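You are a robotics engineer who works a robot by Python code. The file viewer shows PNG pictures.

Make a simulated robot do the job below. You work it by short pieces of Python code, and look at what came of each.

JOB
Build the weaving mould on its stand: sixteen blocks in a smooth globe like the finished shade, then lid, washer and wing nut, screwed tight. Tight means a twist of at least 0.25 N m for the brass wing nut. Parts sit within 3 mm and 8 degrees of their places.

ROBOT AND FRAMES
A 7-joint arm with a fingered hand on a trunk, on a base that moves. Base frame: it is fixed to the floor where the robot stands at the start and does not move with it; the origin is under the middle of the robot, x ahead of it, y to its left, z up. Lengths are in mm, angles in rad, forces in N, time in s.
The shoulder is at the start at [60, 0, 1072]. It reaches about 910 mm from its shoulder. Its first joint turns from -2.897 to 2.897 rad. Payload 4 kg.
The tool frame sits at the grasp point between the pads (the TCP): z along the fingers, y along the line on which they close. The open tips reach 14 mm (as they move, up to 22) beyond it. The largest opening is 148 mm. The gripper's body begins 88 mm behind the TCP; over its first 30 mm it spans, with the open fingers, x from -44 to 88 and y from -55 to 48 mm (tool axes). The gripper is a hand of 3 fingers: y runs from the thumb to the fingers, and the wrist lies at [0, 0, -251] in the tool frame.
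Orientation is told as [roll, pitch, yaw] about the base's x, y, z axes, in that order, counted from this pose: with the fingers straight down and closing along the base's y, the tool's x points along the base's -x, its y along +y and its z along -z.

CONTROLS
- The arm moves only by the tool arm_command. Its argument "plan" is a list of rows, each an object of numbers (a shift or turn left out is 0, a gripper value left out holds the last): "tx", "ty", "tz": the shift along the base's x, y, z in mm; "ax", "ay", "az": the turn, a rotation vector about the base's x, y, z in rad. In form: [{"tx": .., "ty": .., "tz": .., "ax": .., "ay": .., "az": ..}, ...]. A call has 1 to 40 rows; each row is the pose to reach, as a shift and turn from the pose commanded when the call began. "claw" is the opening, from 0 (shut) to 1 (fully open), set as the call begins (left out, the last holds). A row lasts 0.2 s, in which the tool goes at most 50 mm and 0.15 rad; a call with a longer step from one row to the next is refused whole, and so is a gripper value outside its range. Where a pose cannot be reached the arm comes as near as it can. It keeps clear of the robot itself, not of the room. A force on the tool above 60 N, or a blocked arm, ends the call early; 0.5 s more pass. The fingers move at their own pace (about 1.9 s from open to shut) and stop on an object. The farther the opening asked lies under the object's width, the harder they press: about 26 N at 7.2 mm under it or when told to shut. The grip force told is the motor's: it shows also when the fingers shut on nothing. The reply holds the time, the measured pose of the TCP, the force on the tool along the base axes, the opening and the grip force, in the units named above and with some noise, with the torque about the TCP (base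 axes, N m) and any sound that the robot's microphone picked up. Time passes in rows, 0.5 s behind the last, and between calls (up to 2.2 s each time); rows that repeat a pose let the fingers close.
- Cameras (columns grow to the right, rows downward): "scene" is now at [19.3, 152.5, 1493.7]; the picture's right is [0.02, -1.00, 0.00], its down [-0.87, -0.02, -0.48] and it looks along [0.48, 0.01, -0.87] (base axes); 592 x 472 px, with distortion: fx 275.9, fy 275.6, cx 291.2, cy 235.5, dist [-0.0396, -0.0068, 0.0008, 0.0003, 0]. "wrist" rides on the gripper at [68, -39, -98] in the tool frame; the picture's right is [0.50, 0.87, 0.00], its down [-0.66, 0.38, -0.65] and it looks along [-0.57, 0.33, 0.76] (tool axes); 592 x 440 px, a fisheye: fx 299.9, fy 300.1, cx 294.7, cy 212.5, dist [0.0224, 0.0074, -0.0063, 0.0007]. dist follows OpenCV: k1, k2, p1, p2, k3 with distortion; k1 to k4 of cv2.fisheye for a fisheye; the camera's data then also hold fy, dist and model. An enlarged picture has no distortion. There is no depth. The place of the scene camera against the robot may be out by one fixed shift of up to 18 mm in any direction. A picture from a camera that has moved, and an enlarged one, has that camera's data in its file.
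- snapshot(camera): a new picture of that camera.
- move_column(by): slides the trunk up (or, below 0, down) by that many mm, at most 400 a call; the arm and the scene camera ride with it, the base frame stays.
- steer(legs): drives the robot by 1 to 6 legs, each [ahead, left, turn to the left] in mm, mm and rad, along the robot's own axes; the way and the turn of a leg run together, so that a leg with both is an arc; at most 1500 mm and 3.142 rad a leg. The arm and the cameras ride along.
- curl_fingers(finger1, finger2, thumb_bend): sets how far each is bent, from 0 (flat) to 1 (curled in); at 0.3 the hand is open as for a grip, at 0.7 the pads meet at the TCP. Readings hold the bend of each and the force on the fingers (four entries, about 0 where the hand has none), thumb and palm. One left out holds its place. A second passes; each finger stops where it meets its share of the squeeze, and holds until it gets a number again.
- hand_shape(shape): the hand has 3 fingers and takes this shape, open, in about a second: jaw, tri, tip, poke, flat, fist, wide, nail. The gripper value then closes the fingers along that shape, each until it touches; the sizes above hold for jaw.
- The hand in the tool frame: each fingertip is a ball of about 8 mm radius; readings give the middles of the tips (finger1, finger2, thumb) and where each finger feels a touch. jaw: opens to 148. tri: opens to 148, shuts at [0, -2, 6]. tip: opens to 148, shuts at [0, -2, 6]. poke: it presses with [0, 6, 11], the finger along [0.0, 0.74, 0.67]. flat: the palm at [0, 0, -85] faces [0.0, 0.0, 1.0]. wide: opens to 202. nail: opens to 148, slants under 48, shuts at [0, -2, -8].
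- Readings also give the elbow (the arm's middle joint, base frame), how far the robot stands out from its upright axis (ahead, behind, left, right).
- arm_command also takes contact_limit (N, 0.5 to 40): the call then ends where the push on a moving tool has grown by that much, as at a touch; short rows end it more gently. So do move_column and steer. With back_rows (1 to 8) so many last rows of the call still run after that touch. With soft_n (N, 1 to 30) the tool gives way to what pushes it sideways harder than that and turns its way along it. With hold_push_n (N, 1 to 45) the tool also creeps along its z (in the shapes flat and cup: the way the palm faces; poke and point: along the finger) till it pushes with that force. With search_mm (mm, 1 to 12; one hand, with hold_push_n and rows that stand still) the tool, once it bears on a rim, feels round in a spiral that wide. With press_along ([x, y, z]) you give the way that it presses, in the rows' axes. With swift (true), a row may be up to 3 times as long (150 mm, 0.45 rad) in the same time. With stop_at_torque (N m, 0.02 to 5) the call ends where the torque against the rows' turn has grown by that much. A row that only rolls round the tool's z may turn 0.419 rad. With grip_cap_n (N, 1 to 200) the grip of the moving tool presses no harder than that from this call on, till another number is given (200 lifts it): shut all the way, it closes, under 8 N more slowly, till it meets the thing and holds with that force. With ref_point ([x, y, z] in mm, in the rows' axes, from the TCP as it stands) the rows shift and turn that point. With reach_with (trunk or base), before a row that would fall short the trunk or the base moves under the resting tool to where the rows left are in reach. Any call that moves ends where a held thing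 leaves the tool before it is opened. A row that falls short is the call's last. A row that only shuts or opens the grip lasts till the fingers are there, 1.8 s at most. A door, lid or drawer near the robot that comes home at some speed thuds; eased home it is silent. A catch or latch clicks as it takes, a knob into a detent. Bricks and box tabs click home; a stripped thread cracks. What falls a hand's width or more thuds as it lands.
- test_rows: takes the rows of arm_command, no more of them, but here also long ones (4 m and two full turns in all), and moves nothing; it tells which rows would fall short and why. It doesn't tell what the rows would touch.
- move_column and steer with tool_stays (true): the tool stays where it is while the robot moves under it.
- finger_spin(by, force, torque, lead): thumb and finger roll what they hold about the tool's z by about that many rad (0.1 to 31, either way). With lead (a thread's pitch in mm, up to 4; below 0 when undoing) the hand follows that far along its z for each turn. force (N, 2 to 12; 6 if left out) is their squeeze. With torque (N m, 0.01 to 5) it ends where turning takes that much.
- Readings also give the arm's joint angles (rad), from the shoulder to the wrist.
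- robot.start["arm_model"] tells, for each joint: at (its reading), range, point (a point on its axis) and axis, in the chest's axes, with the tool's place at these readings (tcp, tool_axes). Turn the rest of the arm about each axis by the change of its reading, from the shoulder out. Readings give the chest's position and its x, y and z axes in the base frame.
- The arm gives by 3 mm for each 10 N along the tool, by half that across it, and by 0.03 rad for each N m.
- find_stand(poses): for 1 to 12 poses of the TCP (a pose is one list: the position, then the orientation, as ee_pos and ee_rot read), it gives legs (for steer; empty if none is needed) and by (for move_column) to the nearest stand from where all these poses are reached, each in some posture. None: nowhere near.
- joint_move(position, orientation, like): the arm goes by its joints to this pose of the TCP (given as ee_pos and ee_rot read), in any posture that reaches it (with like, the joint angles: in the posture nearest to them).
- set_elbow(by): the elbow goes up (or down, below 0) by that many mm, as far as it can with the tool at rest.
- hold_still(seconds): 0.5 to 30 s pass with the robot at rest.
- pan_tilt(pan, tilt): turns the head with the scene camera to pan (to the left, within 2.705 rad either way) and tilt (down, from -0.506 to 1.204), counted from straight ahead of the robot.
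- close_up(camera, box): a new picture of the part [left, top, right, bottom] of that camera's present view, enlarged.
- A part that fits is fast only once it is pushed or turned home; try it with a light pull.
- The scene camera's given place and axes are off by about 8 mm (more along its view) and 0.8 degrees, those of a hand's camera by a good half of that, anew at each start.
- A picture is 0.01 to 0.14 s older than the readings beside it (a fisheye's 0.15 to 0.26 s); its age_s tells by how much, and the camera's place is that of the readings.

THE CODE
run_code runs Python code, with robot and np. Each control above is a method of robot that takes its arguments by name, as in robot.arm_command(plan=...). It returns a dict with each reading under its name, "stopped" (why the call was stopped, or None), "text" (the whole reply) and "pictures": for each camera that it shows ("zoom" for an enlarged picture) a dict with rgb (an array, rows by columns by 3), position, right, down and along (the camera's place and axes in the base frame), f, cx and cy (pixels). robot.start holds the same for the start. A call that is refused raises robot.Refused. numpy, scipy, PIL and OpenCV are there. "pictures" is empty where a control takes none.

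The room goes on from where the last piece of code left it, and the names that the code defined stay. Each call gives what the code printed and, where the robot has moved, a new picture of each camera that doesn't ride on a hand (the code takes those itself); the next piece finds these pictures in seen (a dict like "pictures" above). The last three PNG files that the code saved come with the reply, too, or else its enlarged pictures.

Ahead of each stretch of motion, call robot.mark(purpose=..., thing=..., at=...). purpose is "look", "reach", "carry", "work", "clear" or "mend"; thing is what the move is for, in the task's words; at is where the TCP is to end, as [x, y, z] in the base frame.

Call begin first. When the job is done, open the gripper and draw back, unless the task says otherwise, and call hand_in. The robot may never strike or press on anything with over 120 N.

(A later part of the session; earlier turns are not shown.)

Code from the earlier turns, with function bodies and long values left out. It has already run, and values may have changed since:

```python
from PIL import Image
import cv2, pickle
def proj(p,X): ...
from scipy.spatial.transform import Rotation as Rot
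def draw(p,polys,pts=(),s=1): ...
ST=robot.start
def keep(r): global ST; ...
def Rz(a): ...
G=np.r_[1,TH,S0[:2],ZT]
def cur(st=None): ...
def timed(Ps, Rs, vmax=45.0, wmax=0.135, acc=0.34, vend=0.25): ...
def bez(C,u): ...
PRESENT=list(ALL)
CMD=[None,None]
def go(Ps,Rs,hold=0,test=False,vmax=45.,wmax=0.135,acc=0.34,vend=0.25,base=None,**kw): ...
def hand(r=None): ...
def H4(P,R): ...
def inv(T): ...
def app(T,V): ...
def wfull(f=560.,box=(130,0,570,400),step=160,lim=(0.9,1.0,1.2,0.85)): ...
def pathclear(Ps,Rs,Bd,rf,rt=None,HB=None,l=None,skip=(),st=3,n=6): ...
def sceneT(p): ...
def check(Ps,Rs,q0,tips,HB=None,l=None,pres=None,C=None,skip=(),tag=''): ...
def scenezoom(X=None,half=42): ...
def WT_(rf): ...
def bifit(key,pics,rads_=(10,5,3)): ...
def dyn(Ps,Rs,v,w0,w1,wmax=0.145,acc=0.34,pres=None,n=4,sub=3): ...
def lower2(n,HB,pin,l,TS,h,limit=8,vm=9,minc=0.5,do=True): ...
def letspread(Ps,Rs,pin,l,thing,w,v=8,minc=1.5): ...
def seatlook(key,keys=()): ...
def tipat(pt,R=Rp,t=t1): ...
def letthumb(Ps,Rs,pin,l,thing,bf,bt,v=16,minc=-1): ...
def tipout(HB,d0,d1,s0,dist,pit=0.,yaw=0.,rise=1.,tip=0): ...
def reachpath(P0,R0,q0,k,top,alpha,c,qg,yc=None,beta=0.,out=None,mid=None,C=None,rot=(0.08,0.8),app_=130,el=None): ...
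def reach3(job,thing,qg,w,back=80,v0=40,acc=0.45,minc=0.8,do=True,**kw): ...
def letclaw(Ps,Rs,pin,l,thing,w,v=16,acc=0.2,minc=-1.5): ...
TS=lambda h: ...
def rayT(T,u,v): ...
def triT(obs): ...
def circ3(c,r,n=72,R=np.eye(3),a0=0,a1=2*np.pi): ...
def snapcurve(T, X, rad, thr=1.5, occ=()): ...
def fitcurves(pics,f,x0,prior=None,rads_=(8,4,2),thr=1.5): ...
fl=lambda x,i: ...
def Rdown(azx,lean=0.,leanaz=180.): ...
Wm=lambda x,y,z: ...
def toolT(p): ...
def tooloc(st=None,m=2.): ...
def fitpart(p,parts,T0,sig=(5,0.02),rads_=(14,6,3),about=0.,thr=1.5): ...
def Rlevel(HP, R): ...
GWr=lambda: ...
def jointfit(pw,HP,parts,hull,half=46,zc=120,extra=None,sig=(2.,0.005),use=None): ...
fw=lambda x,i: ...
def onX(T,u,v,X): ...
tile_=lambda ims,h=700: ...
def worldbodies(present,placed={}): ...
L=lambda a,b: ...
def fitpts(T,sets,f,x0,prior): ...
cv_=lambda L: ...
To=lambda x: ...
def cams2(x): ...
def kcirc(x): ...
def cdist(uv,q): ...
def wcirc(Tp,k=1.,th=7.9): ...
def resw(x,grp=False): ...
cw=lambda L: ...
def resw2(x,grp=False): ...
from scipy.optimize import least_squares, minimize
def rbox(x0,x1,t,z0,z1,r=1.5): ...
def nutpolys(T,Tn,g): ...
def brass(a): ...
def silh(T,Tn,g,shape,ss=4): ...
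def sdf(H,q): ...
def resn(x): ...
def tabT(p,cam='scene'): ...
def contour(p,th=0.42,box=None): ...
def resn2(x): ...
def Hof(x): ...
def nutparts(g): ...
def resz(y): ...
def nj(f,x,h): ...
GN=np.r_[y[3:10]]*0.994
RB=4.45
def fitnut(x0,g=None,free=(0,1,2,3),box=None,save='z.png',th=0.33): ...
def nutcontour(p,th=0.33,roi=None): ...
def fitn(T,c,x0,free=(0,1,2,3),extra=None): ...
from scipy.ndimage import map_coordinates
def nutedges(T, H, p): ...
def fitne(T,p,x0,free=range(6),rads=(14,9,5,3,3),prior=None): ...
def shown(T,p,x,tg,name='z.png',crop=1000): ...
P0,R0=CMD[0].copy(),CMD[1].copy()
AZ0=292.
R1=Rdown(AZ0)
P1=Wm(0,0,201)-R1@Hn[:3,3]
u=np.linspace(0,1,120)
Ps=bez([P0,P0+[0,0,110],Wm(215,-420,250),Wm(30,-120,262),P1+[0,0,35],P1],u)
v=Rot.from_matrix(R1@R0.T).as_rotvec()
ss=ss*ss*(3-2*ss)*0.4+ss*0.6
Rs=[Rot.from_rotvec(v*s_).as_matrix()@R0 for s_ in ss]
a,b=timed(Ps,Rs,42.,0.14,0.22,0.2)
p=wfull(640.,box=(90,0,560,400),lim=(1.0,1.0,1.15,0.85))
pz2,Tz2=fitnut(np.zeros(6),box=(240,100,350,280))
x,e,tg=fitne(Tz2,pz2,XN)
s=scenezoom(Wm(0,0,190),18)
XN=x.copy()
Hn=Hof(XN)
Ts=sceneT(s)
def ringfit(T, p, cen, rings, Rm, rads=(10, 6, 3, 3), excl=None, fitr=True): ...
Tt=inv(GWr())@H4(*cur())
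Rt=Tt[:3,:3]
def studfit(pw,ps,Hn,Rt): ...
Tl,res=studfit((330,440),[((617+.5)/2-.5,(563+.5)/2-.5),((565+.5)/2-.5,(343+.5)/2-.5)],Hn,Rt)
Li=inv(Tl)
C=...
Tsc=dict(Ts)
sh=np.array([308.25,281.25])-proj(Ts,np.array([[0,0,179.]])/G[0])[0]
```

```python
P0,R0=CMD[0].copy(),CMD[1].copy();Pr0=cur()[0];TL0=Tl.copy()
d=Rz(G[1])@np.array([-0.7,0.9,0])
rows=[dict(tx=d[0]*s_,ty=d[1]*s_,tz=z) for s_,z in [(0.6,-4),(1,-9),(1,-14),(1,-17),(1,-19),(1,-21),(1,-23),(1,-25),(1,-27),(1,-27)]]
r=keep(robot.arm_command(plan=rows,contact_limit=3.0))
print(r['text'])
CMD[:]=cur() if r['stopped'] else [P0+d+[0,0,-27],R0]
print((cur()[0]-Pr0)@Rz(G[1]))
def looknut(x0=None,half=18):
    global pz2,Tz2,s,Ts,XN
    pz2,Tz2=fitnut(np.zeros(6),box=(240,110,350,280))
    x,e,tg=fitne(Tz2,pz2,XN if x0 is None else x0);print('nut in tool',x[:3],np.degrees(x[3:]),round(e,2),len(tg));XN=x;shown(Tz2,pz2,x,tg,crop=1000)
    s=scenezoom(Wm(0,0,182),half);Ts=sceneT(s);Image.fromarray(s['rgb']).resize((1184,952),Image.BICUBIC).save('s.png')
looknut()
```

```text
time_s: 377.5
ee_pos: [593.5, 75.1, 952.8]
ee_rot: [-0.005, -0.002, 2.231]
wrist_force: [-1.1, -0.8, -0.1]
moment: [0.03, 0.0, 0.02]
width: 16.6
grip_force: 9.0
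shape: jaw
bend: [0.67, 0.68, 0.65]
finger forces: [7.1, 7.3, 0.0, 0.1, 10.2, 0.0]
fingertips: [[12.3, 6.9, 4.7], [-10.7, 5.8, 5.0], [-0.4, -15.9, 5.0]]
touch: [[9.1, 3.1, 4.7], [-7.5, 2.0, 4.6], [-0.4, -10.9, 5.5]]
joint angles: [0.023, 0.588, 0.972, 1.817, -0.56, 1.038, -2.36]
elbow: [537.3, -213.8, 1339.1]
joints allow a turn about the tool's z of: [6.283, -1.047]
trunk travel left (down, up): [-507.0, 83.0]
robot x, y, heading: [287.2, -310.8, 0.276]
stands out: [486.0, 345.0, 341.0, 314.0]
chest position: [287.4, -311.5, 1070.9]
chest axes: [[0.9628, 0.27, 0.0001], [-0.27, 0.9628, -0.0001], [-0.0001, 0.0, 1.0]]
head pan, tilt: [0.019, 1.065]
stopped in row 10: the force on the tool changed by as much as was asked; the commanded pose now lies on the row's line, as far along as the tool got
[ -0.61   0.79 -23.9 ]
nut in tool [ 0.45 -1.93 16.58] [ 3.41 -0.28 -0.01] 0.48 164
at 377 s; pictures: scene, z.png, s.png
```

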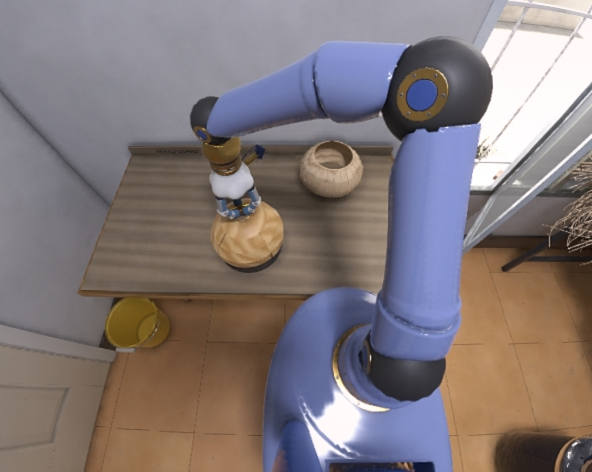

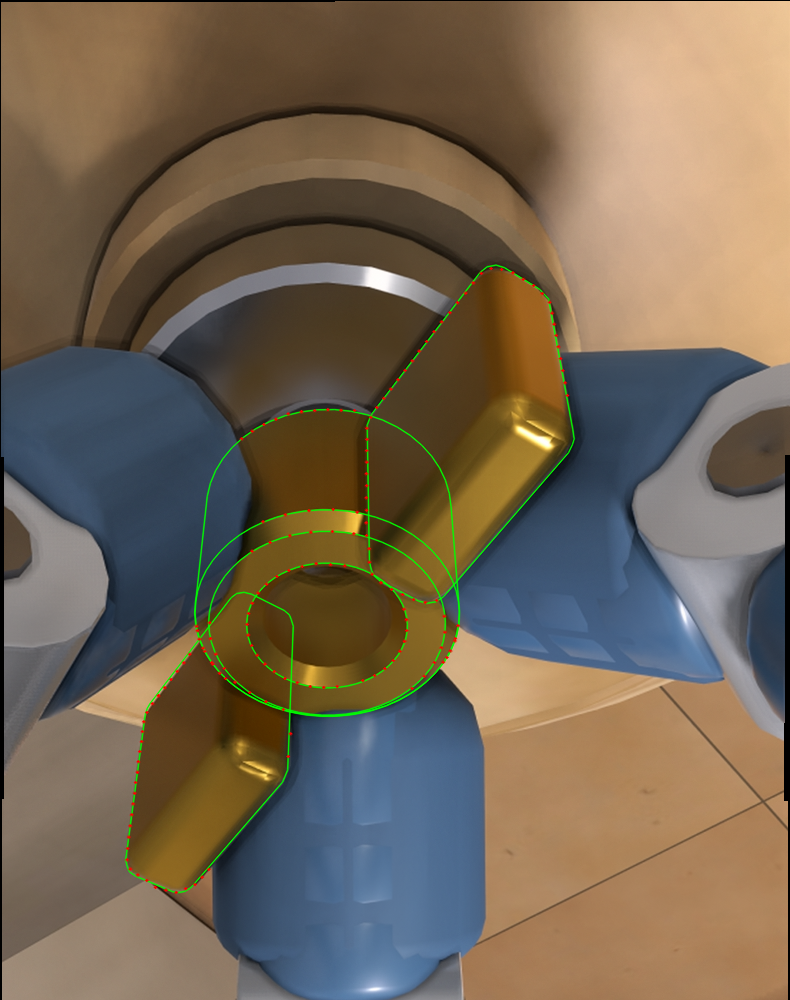

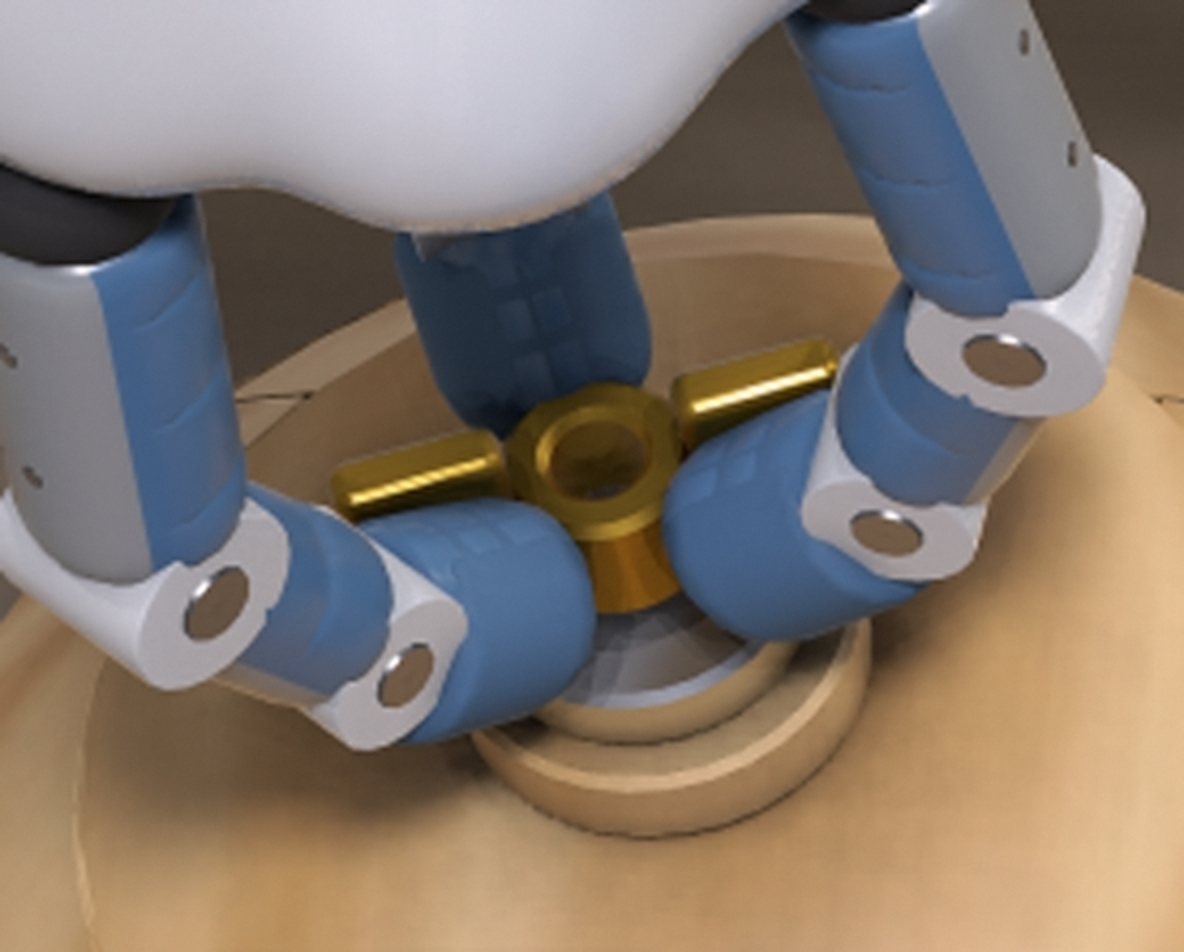

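```python
def gap(show=True,g0=4.5):
    H=Hof(XN);cam=app(inv(H),(Tz2['position']*G[0])[None])[0];az=np.arctan2(cam[1],cam[0])
    A=cv2.GaussianBlur(np.log(pz2['rgb'].astype(np.float32)+15),(0,0),1.0);best=[]
    an=az+np.linspace(-0.5,0.5,25);Rt=(inv(GWr())@H4(*cur()))[:3,:3]
    for gp in np.arange(-2,9,0.05):
        sc=0
        for z,r_ in((0,14.81),(-0.9,15.72)):
            pr=lambda rr:proj(Tz2,app(H,np.c_[rr*np.cos(an),rr*np.sin(an),0*an+z-gp])/G[0])
            a,b=pr(r_-0.15),pr(r_+0.15);f=lambda q:np.stack([map_coordinates(A[...,k],[q[:,1],q[:,0]],order=1) for k in range(3)],-1)
            sc+=np.sqrt(np.linalg.norm(f(a)-f(b),axis=1)).mean()
        best.append((sc,gp))
    gp=max(best)[1]
    if show: Image.fromarray(draw(pz2,nutpolys(Tz2,H,GN)+[proj(Tz2,app(H,circ3([0,0,z-gp],r_,90))/G[0]) for z,r_ in((0,14.81),(-0.9,15.72),(0,5.42),(-8.9,19.8))])[:950]).save('z.png')
    return gp
print(gap())
r=keep(ST);print(CMD[0],cur()[0])
```

```text
6.800000000000008
[593.5  75.1 952.8] [593.5  75.1 952.8]
at 377 s; pictures: z.png
```

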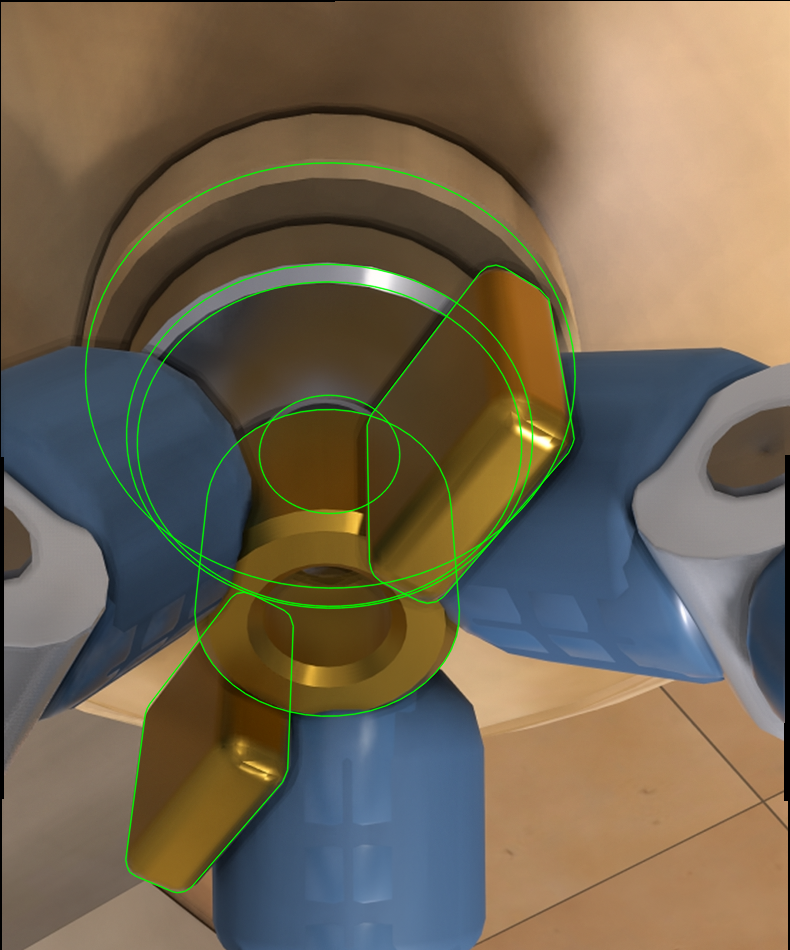

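```python
Pc,Rc=cur();ref=Rc@Hof(XN)[:3,3];print(ref)
robot.mark(purpose='work',thing='wing nut',at=list(Pc+[0,0,-1.2]))
def angs(total,w,acc=0.4):
    n=1
    while True:
        i=np.arange(n);v=np.minimum(1,np.minimum(acc*(i+1),acc*(n-i)))*w
        if v.sum()>=abs(total):break
        n+=1
    return np.cumsum(v)*total/v.sum()
A=angs(5.0,0.3,0.35);Pb,Rb=Pc.copy(),Rc.copy()
try:
    r=keep(robot.arm_command(plan=[dict(az=-a) for a in A],ref_point=[float(v) for v in ref],hold_push_n=2.5,stop_at_torque=0.15))
    print(r['text']);print('axis point moved',(cur()[0]+cur()[1]@Hof(XN)[:3,3])-(Pb+ref))
    looknut();print(gap())
except robot.Refused as e: print('refused',e)
```

```text
[  1.85   0.9  -16.57]
time_s: 381.8
ee_pos: [596.1, 74.3, 953.4]
ee_rot: [-0.001, -0.001, -2.774]
wrist_force: [-0.1, -1.8, 0.1]
moment: [0.02, 0.0, 0.05]
width: 15.1
grip_force: 9.8
shape: jaw
bend: [0.67, 0.68, 0.65]
finger forces: [7.1, 9.3, 0.0, 0.1, 10.8, 0.1]
fingertips: [[11.4, 7.6, 5.6], [-10.7, 5.8, 5.0], [-0.4, -15.9, 5.0]]
touch: [[8.9, 2.3, 5.8], [-7.2, 2.0, 4.6], [1.7, -11.0, 5.5]]
joint angles: [-0.794, 0.401, -0.115, 1.815, 0.056, 0.927, 2.131]
elbow: [428.3, -152.6, 1369.2]
joints allow a turn about the tool's z of: [1.745, -6.109]
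trunk travel left (down, up): [-507.0, 83.0]
robot x, y, heading: [287.2, -310.9, 0.276]
stands out: [491.0, 345.0, 354.0, 314.0]
chest position: [287.4, -311.7, 1070.9]
chest axes: [[0.9628, 0.2701, 0.0001], [-0.2701, 0.9628, 0.0001], [-0.0001, -0.0001, 1.0]]
head pan, tilt: [0.019, 1.065]
axis point moved [0.46 0.27 0.59]
nut in tool [ 0.21 -1.79 16.75] [ 1.39 -0.3   0.27] 0.45 154
5.350000000000007
at 382 s; pictures: scene, s.png, z.png
```

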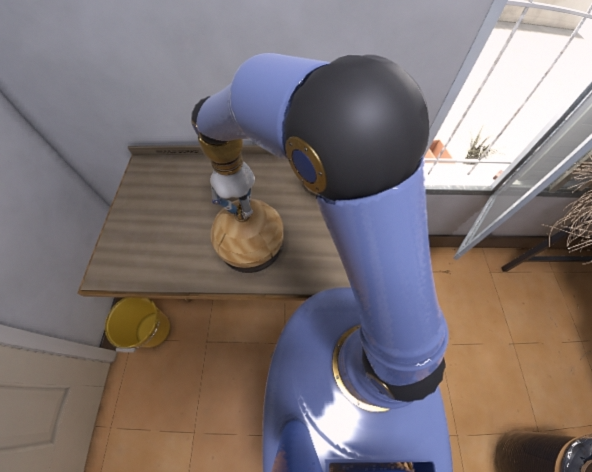

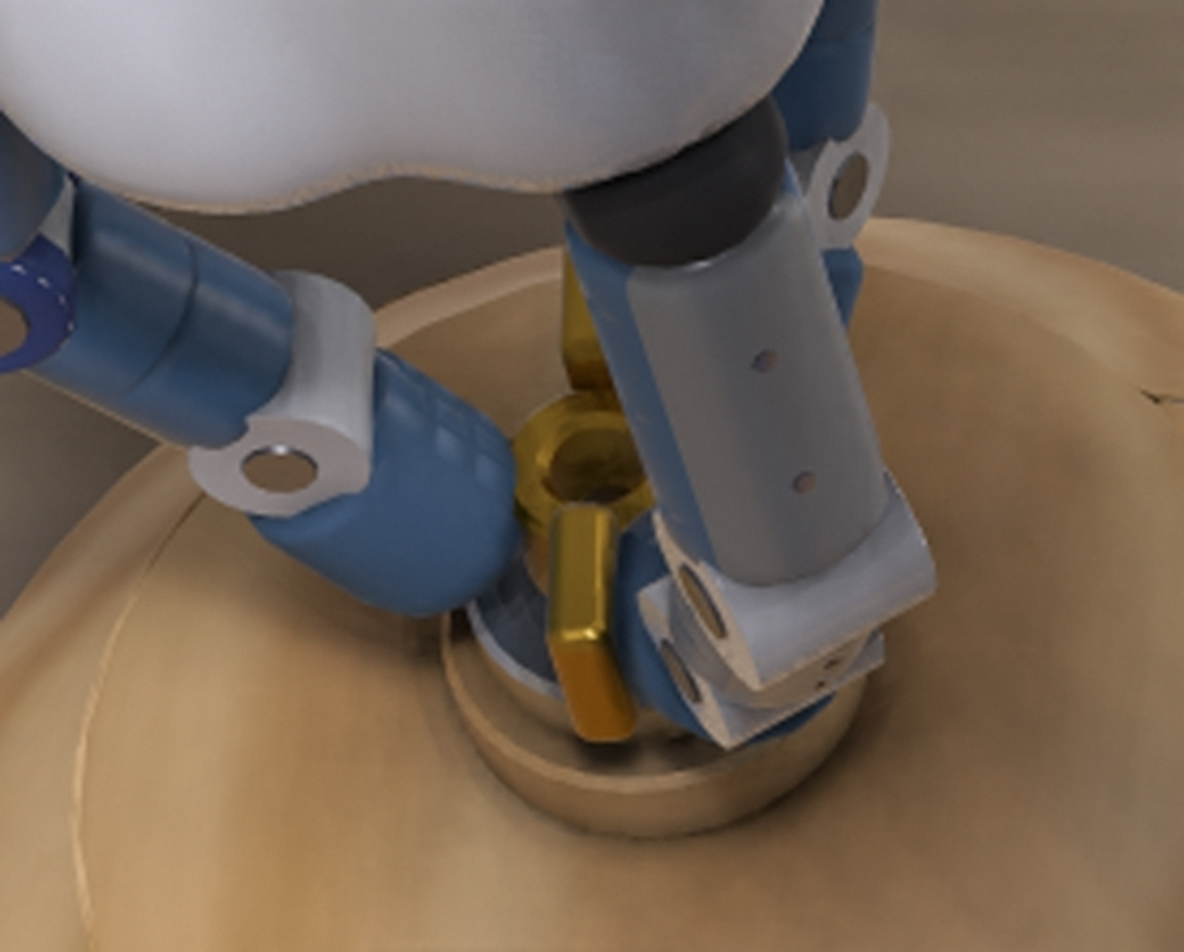

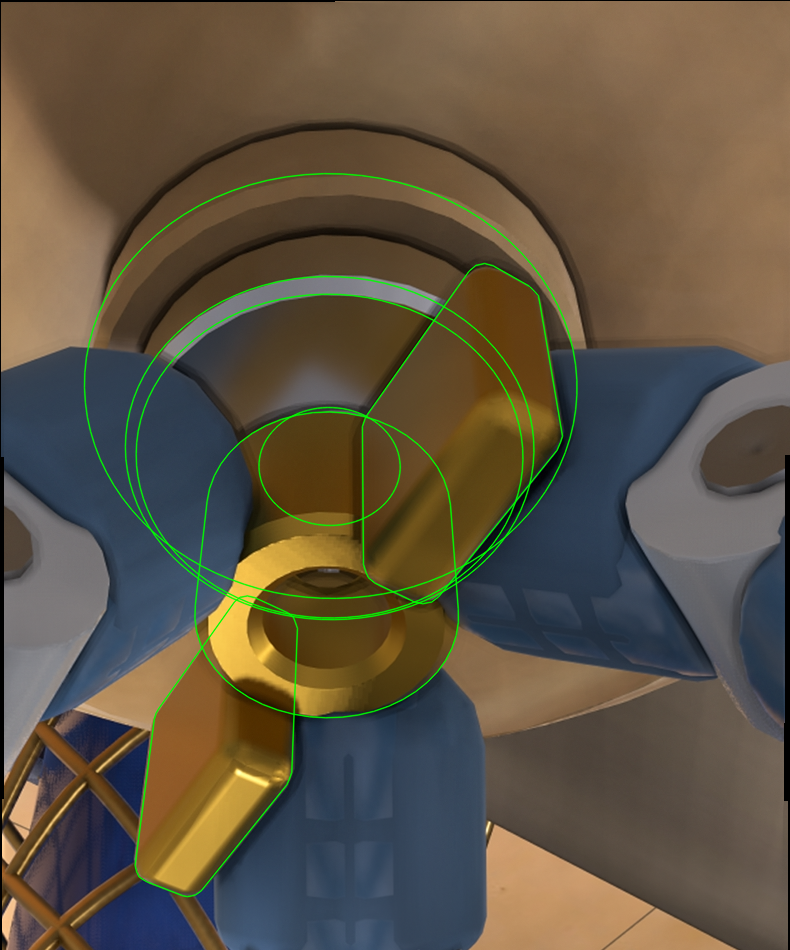

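```python
Fm=np.diag([-1.,1,-1])
def flipT(T):
    T2=dict(T)
    for k in('position','right','down','along'):T2[k]=Fm@T[k]
    return T2
def refshift(s,Ts,save=None):
    # align the scene picture on the lid knob's near edges
    A=cv2.GaussianBlur(np.log(s['rgb'].astype(np.float32)+15),(0,0),1.0);az=np.arctan2(Ts['position'][1],Ts['position'][0])
    return A,az
def scenefit(s,Ts,yaw,z0,sh):
    T=dict(Ts);T['cx']+=sh[0];T['cy']+=sh[1];Tf=flipT(T)
    x,e,tg=fitne(Tf,s,[0,0,-z0,-np.radians(yaw),0,0],free=(0,1,3) if False else (1,2,3),rads=(6,4,2,2))
    return x,e,tg,Tf
Tt=inv(GWr())@H4(*cur());Tn=Tt@Hof(XN);yaw=np.degrees(np.arctan2(Tn[1,0],Tn[0,0]));print(yaw,Tn[:3,3])
x,e,tg,Tf=scenefit(s,Ts,yaw,174,sh);print(x[:3],np.degrees(x[3]),e,len(tg))
T=dict(Ts);T['cx']+=sh[0];T['cy']+=sh[1]
Image.fromarray(draw(s,[proj(T,X/G[0]) for X in C[-2:]]+nutpolys(Tf,Hof(x),GN),[tg],s=2)).save('s.png')
```

```text
-176.05226357929004 [ -0.82   0.62 175.68]
[   0.      0.55 -172.95] 175.14999310410315 0.5071806253470812 125
at 382 s; pictures: s.png
```

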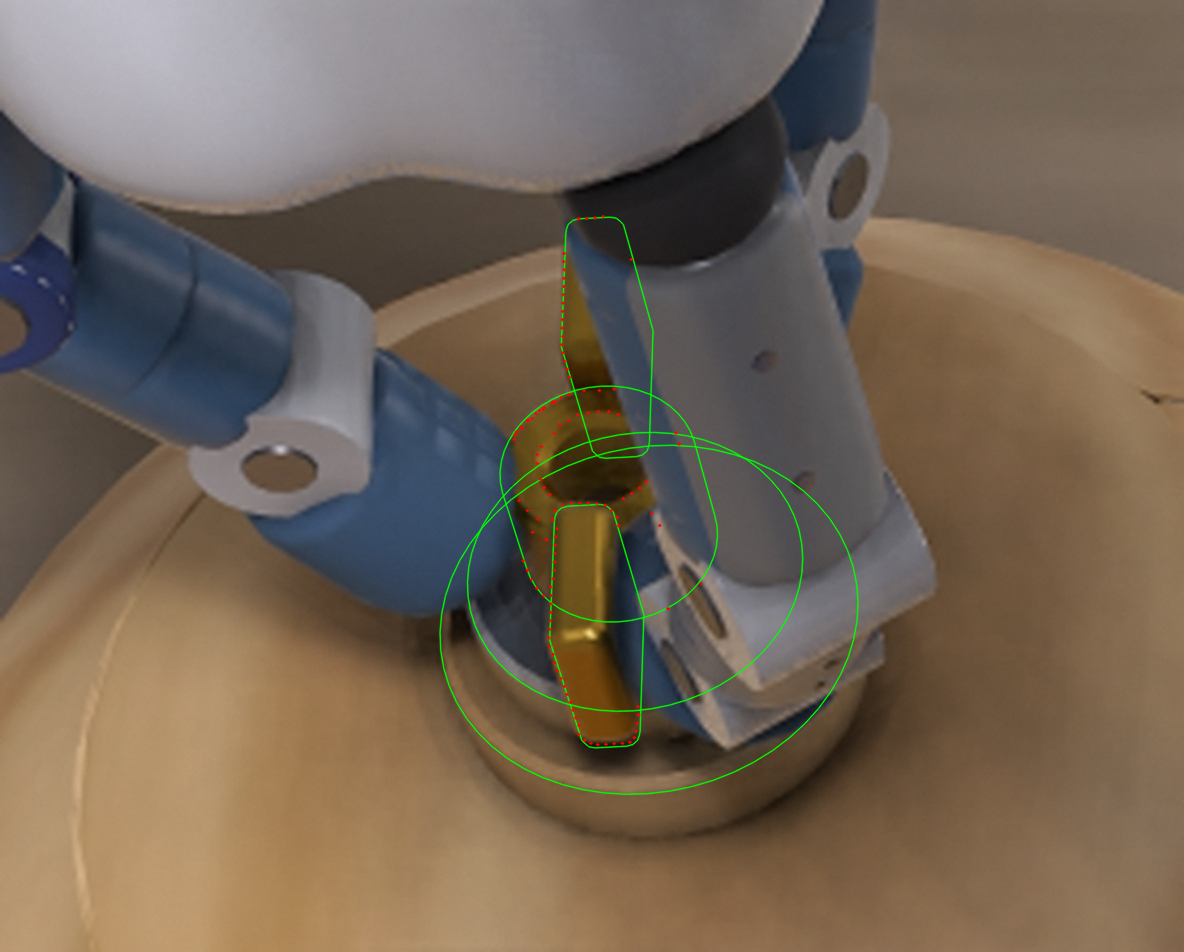

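```python
def windback(total,shift=np.zeros(3),w=62.):
    A=angs(total,0.4,0.3);sh_=lambda k:dict(tx=shift[0]*k,ty=shift[1]*k,tz=shift[2]*k)
    rows=[sh_(0),sh_(0.5),sh_(1)]+[dict(sh_(1),az=a) for a in A]+[dict(sh_(1),az=A[-1])]
    r=keep(robot.arm_command(plan=rows,claw=w/148));print(r['stopped'],r['time_s'],r['ee_pos'],r['ee_rot'],r['joint angles'],r['wrist_force'],r.get("joints allow a turn about the tool's z of"));return r
Pc,Rc=cur();ref=Rc@Hof(XN)[:3,3];tot=np.radians(300)
robot.mark(purpose='work',thing='wing nut',at=list(Pc+[ref[0],ref[1],0]))
try:
    windback(tot,np.r_[ref[:2],0])
    looknut(np.r_[0,0,XN[2],XN[3]+tot-2*np.pi,0,0]);print(gap())
except robot.Refused as e: print('refused',e)
```

```text
None 387.0 [594.4, 76.0, 950.8] [-0.002, 0.0, 2.469] [0.03, 0.604, 0.984, 1.81, -0.578, 1.047, -2.588] [-0.1, -0.6, 0.7] [6.283, -0.873]
nut in tool [-0.08 -0.79 15.9 ] [-59.66   0.31  -0.13] 0.49 246
6.000000000000007
at 387 s; pictures: scene, s.png, z.png
```

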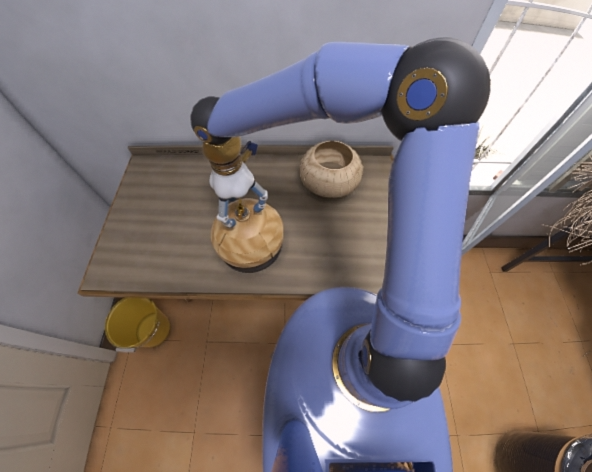

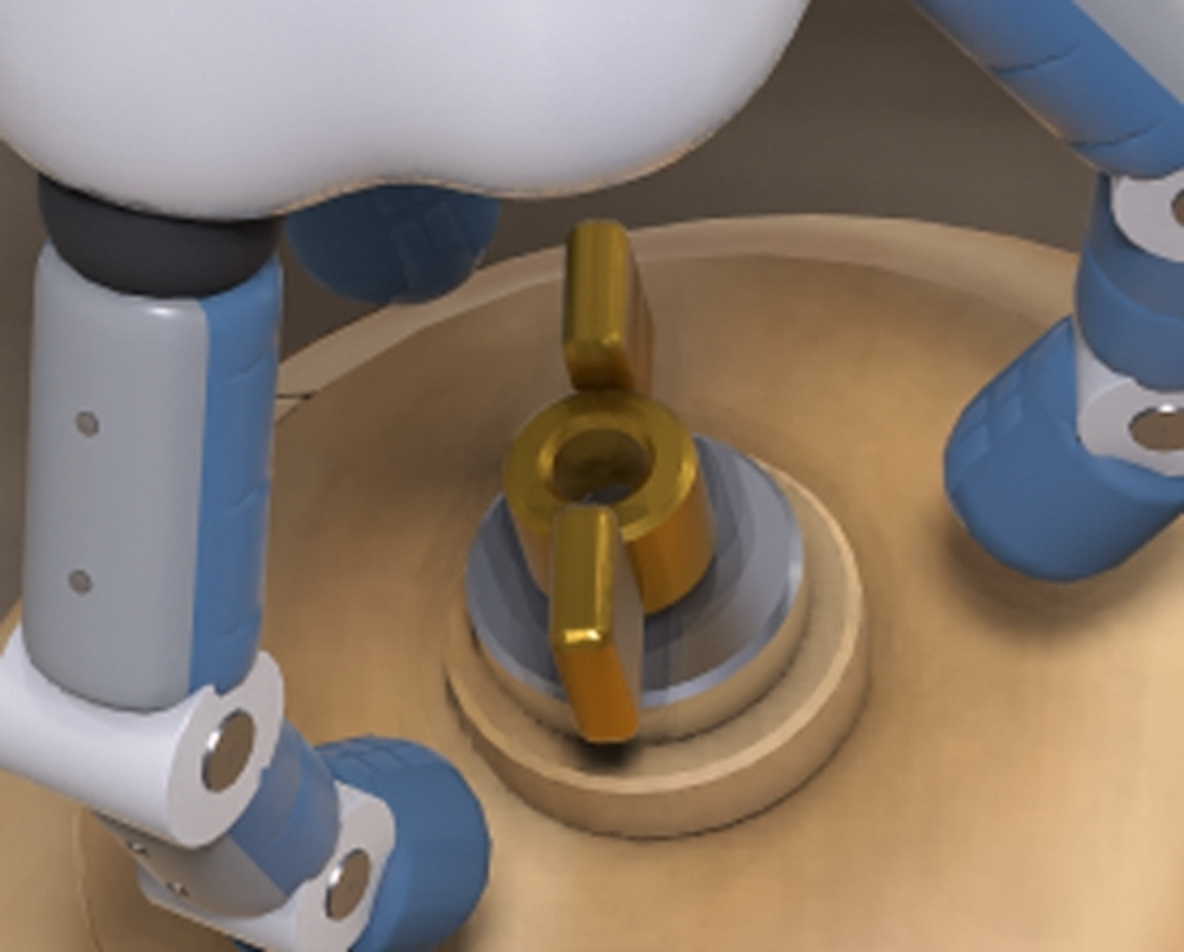

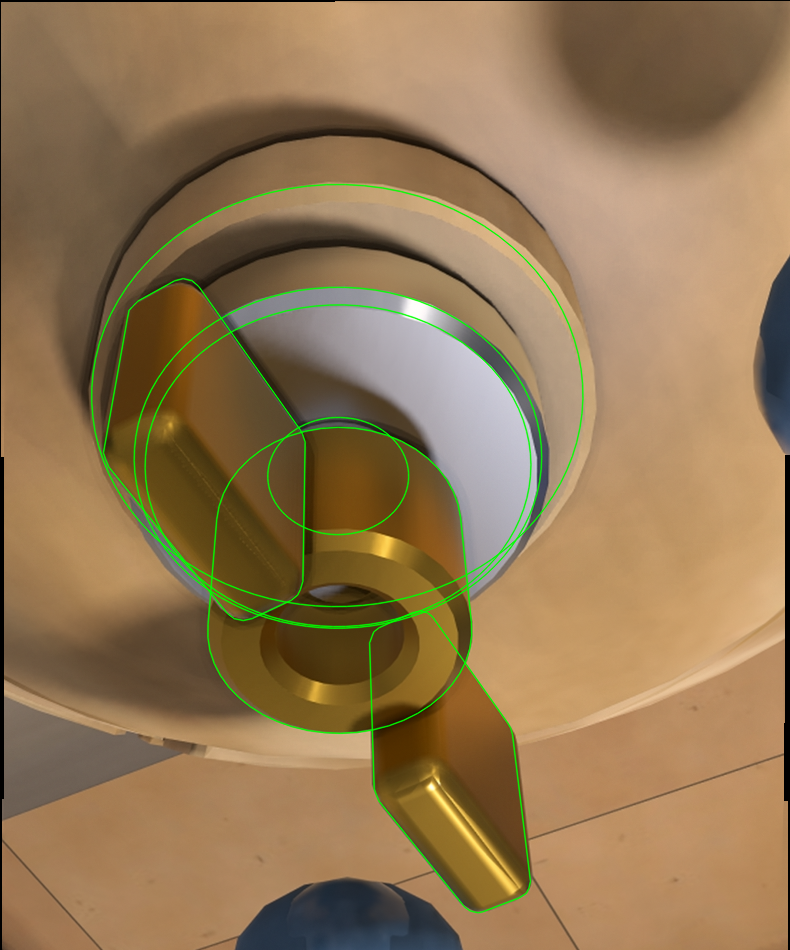

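```python
def edgepts(T,p,X,Xt,rad):
    A=cv2.GaussianBlur(np.log(p['rgb'].astype(np.float32)+15),(0,0),1.0)
    q=proj(T,X/G[0]);t=proj(T,Xt/G[0])-q;n=np.c_[t[:,1],-t[:,0]];n/=np.linalg.norm(n,axis=1)[:,None]
    s_=np.arange(-rad-1,rad+1.01,0.25);S=q[:,None]+n[:,None]*s_[None,:,None]
    V=np.stack([map_coordinates(A[...,k],[S[...,1],S[...,0]],order=1) for k in range(3)],-1)
    gd=np.linalg.norm(V[:,8:]-V[:,:-8],axis=2)*np.exp(-0.5*(s_[4:-4]/rad)**2)
    return q+n*s_[4:-4][gd.argmax(1)][:,None],n
def vis(T,H,X,p):
    g=GN;cam=app(inv(H),(T['position']*G[0])[None])[0];Y0=app(inv(H),X);d=cam-Y0;d/=np.linalg.norm(d,axis=1)[:,None];h=np.zeros(len(X),bool)
    for s_ in np.arange(0.3,50,0.4):
        Y=Y0+d*s_;h|=(np.hypot(Y[:,0],Y[:,1])<g[0]+0.7)&(Y[:,2]>-.5)&(Y[:,2]<g[1]+.5)
        h|=(np.abs(Y[:,0])>g[2]-.7)&(np.abs(Y[:,0])<g[3]+.7)&(np.abs(Y[:,1])<g[4]/2+.7)&(Y[:,2]>g[5]-.7)&(Y[:,2]<g[6]+.7)
    return ~h
def wfit(v0=(0.5,-0.3,4.,16.,0.93)):
    Tt=inv(GWr())@H4(*cur());Hw=Hof(np.r_[XN[:4],0,0]);Tn=Tt@Hw;yaw=np.arctan2(Tn[1,0],Tn[0,0])
    Tf=flipT(Ts);xs,e,_=fitne(Tf,s,[-(-0.5),-0.3,-173.3,-yaw,0,0],free=(0,1,3),rads=(10,6,4,2,2));Hs_=Hof(xs);print('scene nut',xs[:3],e)
    an=np.linspace(0,2*np.pi,72,endpoint=False);v=np.array(v0,float)
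    def ring(v,k,da=0):
        r_=v[3]-(v[4] if k else 0);z=-v[2]-(0 if k else v[4]);X=np.c_[v[0]+r_*np.cos(an+da),v[1]+r_*np.sin(an+da),z+0*an];return X@Rz(yaw)
    for rad in(6,4,2.5,2):
        D=[]
        for T,p,H,k_ in((Tz2,pz2,Hw,1.),(Tf,s,Hs_,0.5)):
            cam=app(inv(H),(T['position']*G[0])[None])[0]
            for k in(0,1):
                X=ring(v,k);ok=vis(T,H,app(H,X),p)&((X[:,:2]@cam[:2])/np.linalg.norm(cam[:2])>(-4 if k==0 else -8))
                tg,n=edgepts(T,p,app(H,X[ok]),app(H,ring(v,k,0.01)[ok]),rad*k_+0.5);D.append((T,H,k,ok,tg,n,1/k_))
        f=lambda v:np.concatenate([np.sum((proj(T,app(H,ring(v,k)[ok])/G[0])-tg)*n,1)*w for T,H,k,ok,tg,n,w in D])
        o=least_squares(f,v,loss='cauchy');v=o.x
    print('washer dx dy gap r chamfer',v,np.median(np.abs(o.fun)))
    Image.fromarray(draw(pz2,[proj(Tz2,app(Hw,ring(v,k))/G[0]) for k in(0,1)],[d[4] for d in D[:2]])[:950]).save('z.png')
    Image.fromarray(draw(s,[proj(Tf,app(Hs_,ring(v,k))/G[0]) for k in(0,1)]+nutpolys(Tf,Hs_,GN),[d[4] for d in D[2:]],s=2)).save('s.png')
    return v
VW=wfit()
```

```text
scene nut [   1.28   -0.4  -173.3 ] 0.490333193875144
washer dx dy gap r chamfer [ 1.02 -0.24  3.29 16.12  0.99] 0.4907954825409821
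at 387 s; pictures: z.png, s.png
```

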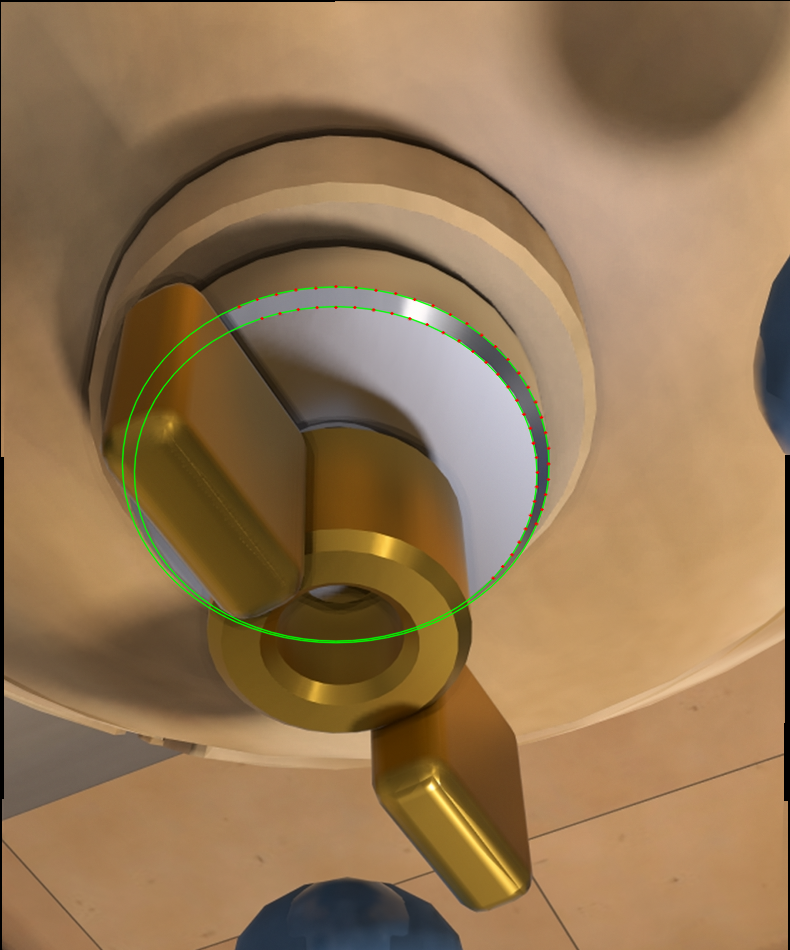

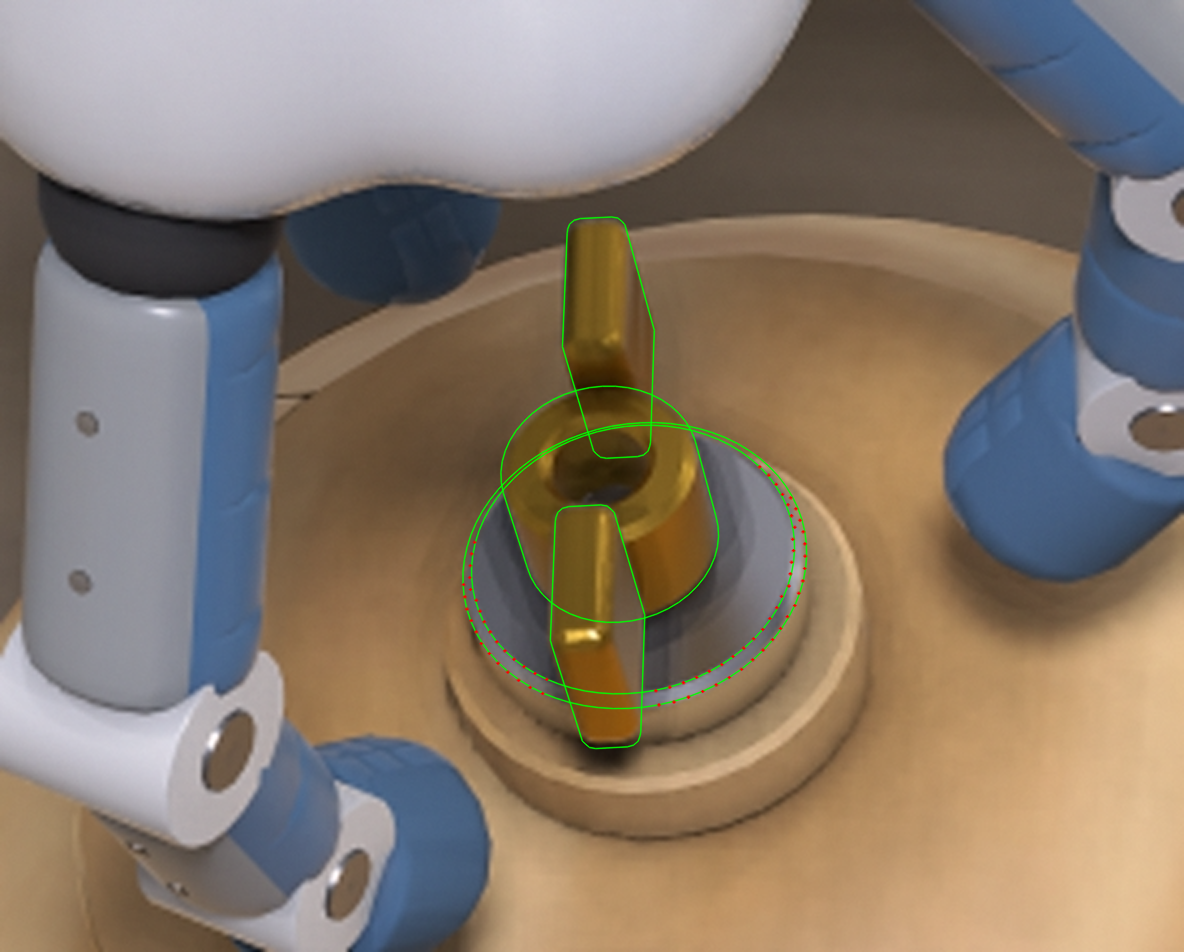

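```python
def regrip(shift,cap=10):
    row=dict(tx=shift[0],ty=shift[1],tz=shift[2]);r=keep(robot.arm_command(plan=[row]*4,claw=0,grip_cap_n=cap));print(r['stopped'],r['time_s'],r['wrist_force'],r['moment']);hand()
def stroke(total,w=0.4,tq=0.15,ref=None,push=2.5,acc=0.35):
    A=angs(total,w,acc);R0=cur()[1];kw={} if ref is None else dict(ref_point=[float(v) for v in ref])
    if push: kw['hold_push_n']=push
    r=keep(robot.arm_command(plan=[dict(az=-a) for a in A],stop_at_torque=tq,**kw))
    print('stopped:',r['stopped'],r['time_s'],r['ee_pos'],r['ee_rot'],'q',r['joint angles'],'F',r['wrist_force'],'M',r['moment'],r.get("joints allow a turn about the tool's z of"),{k:r[k] for k in r if 'sound' in k or 'heard' in k});hand();return r
Pc,Rc=cur();ref=Rc@Hof(XN)[:3,3]
print(robot.test_rows(plan=[dict(az=-a) for a in angs(2*np.pi,0.4,0.35)])['text'])
robot.mark(purpose='work',thing='wing nut',at=list(Pc+[ref[0],ref[1],0]))
regrip(np.r_[ref[:2],1.0])
stroke(2*np.pi)
looknut();print(gap())
```

```text
every row is in reach
fingertips at the last pose, as now bent (base frame): [[609.0, 39.0, 945.0], [557.0, 83.0, 946.0], [620.0, 107.0, 946.0]]
None 388.3 [0.5, -0.7, -0.4] [-0.01, 0.0, 0.0]
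{'width': 34.7, 'grip_force': 0.0, 'bend': [0.61, 0.61, 0.61], 'finger forces': [0.0, 0.0, 0.0, 0.0, 0.0, 0.0], 'fingertips': [[22.5, 12.7, 5.4], [-21.2, 12.4, 6.0], [0.1, -23.8, 6.1]]}
stopped: None 392.4 [593.9, 78.2, 948.6] [-0.006, -0.005, 2.467] q [-1.052, 0.442, -0.436, 1.812, 0.232, 0.932, 3.035] F [-0.5, 3.7, 2.2] M [0.02, -0.04, 0.02] [0.698, -6.283] {}
{'width': 11.7, 'grip_force': 9.8, 'bend': [0.65, 0.68, 0.68], 'finger forces': [9.5, 9.0, 0.0, 0.0, 14.0, 0.0], 'fingertips': [[15.1, 8.6, 4.4], [-11.2, 7.1, 4.8], [0.1, -12.9, 6.1]], 'touch': [[11.4, 5.1, 4.9], [-6.7, 4.1, 4.9], [2.1, -7.9, 6.6]]}
nut in tool [-0.5   0.42 16.7 ] [-59.38  -4.97   2.09] 1.2 69
7.1000000000000085
at 392 s; pictures: scene, s.png, z.png
```

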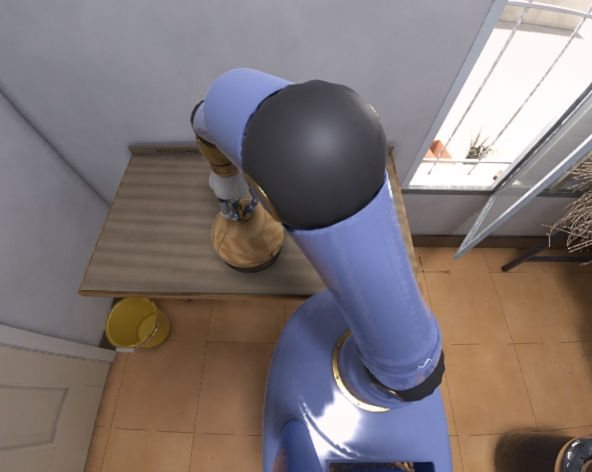

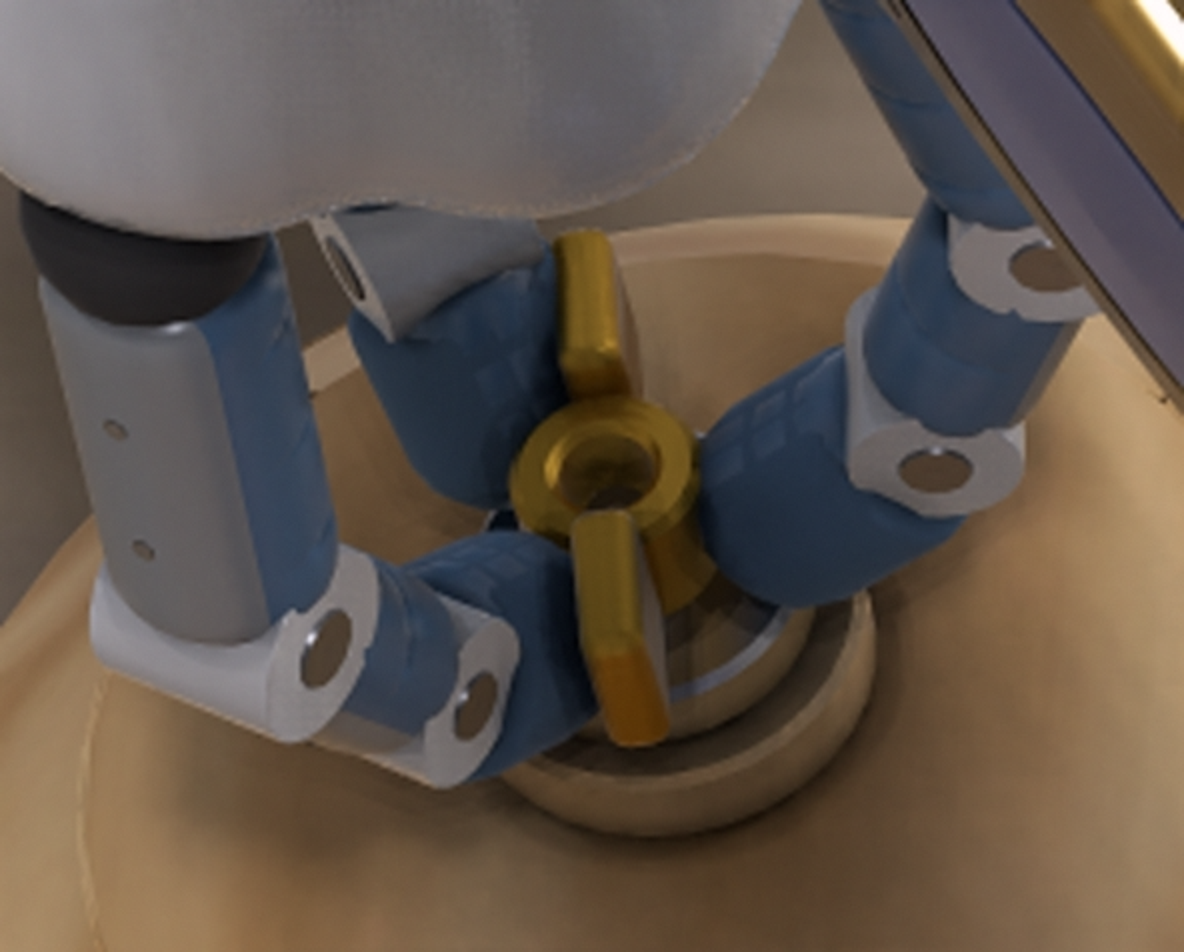

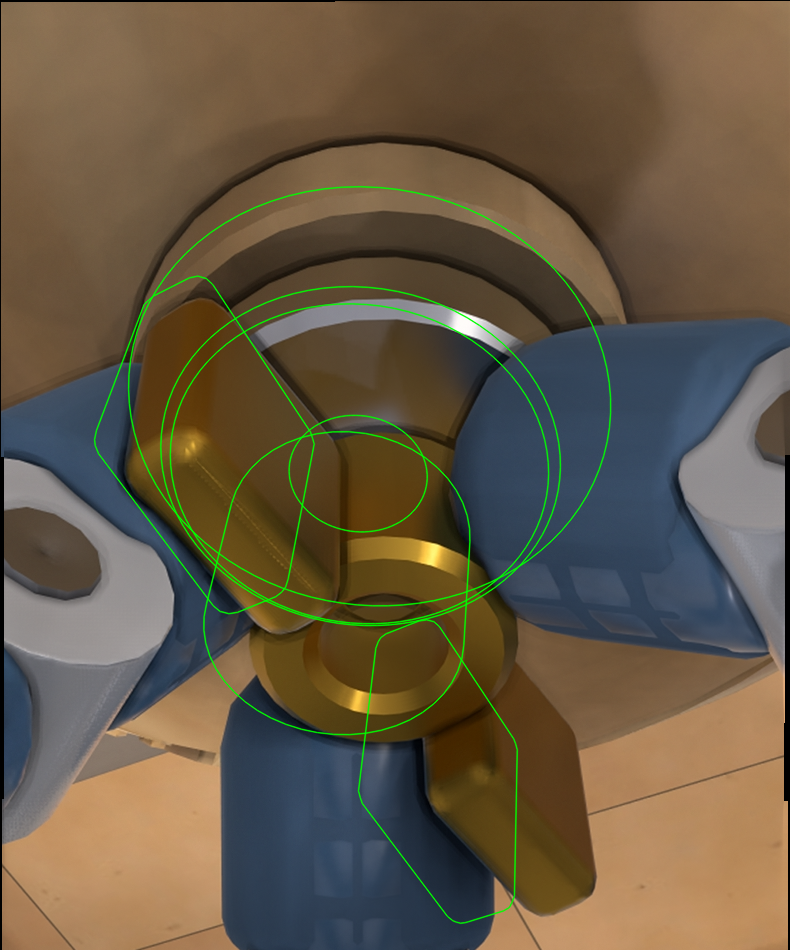

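```python
x,e,tg=fitne(Tz2,pz2,[1.2,2.0,16.0,np.radians(-65),0,0],free=(0,1,2,3),rads=(16,10,6,3));x,e,tg=fitne(Tz2,pz2,x,rads=(5,3,3));print(x[:3],np.degrees(x[3:]),e,len(tg));XN=x
def gap2():
    # washer's near rim against the nut, washer centre known from the two-camera fit
    Tt=inv(GWr())@H4(*cur());H=Hof(np.r_[XN[:4],0,0]);Tn=Tt@H;yaw=np.arctan2(Tn[1,0],Tn[0,0])
    cam=app(inv(H),(Tz2['position']*G[0])[None])[0];an=np.arctan2(cam[1],cam[0])+np.linspace(-0.35,0.35,21);c=np.r_[VW[:2],0]@Rz(yaw)
    A=cv2.GaussianBlur(np.log(pz2['rgb'].astype(np.float32)+15),(0,0),1.0);best=[]
    for gp in np.arange(-2,6,0.05):
        sc=0
        for z,r_ in((0,VW[3]-VW[4]),(-VW[4],VW[3])):
            pr=lambda rr:proj(Tz2,app(H,c+np.c_[rr*np.cos(an),rr*np.sin(an),0*an+z-gp])/G[0])
            f=lambda q:np.stack([map_coordinates(A[...,k],[q[:,1],q[:,0]],order=1) for k in range(3)],-1)
            sc+=np.sqrt(np.linalg.norm(f(pr(r_-0.15))-f(pr(r_+0.15)),axis=1)).mean()
        best.append((sc,gp))
    gp=max(best)[1]
    Image.fromarray(draw(pz2,nutpolys(Tz2,Hof(XN),GN)+[proj(Tz2,app(H,circ3(c+[0,0,z-gp],r_,90))/G[0]) for z,r_ in((0,VW[3]-VW[4]),(-VW[4],VW[3]))])[:950]).save('z.png')
    return round(gp,2),round(np.degrees(yaw),1)
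print(gap2())
```

```text
[ 1.94  1.61 14.26] [-64.49  -0.07   0.08] 0.4813564897444149 176
(np.float64(2.1), np.float64(-169.9))
at 392 s; pictures: z.png
```

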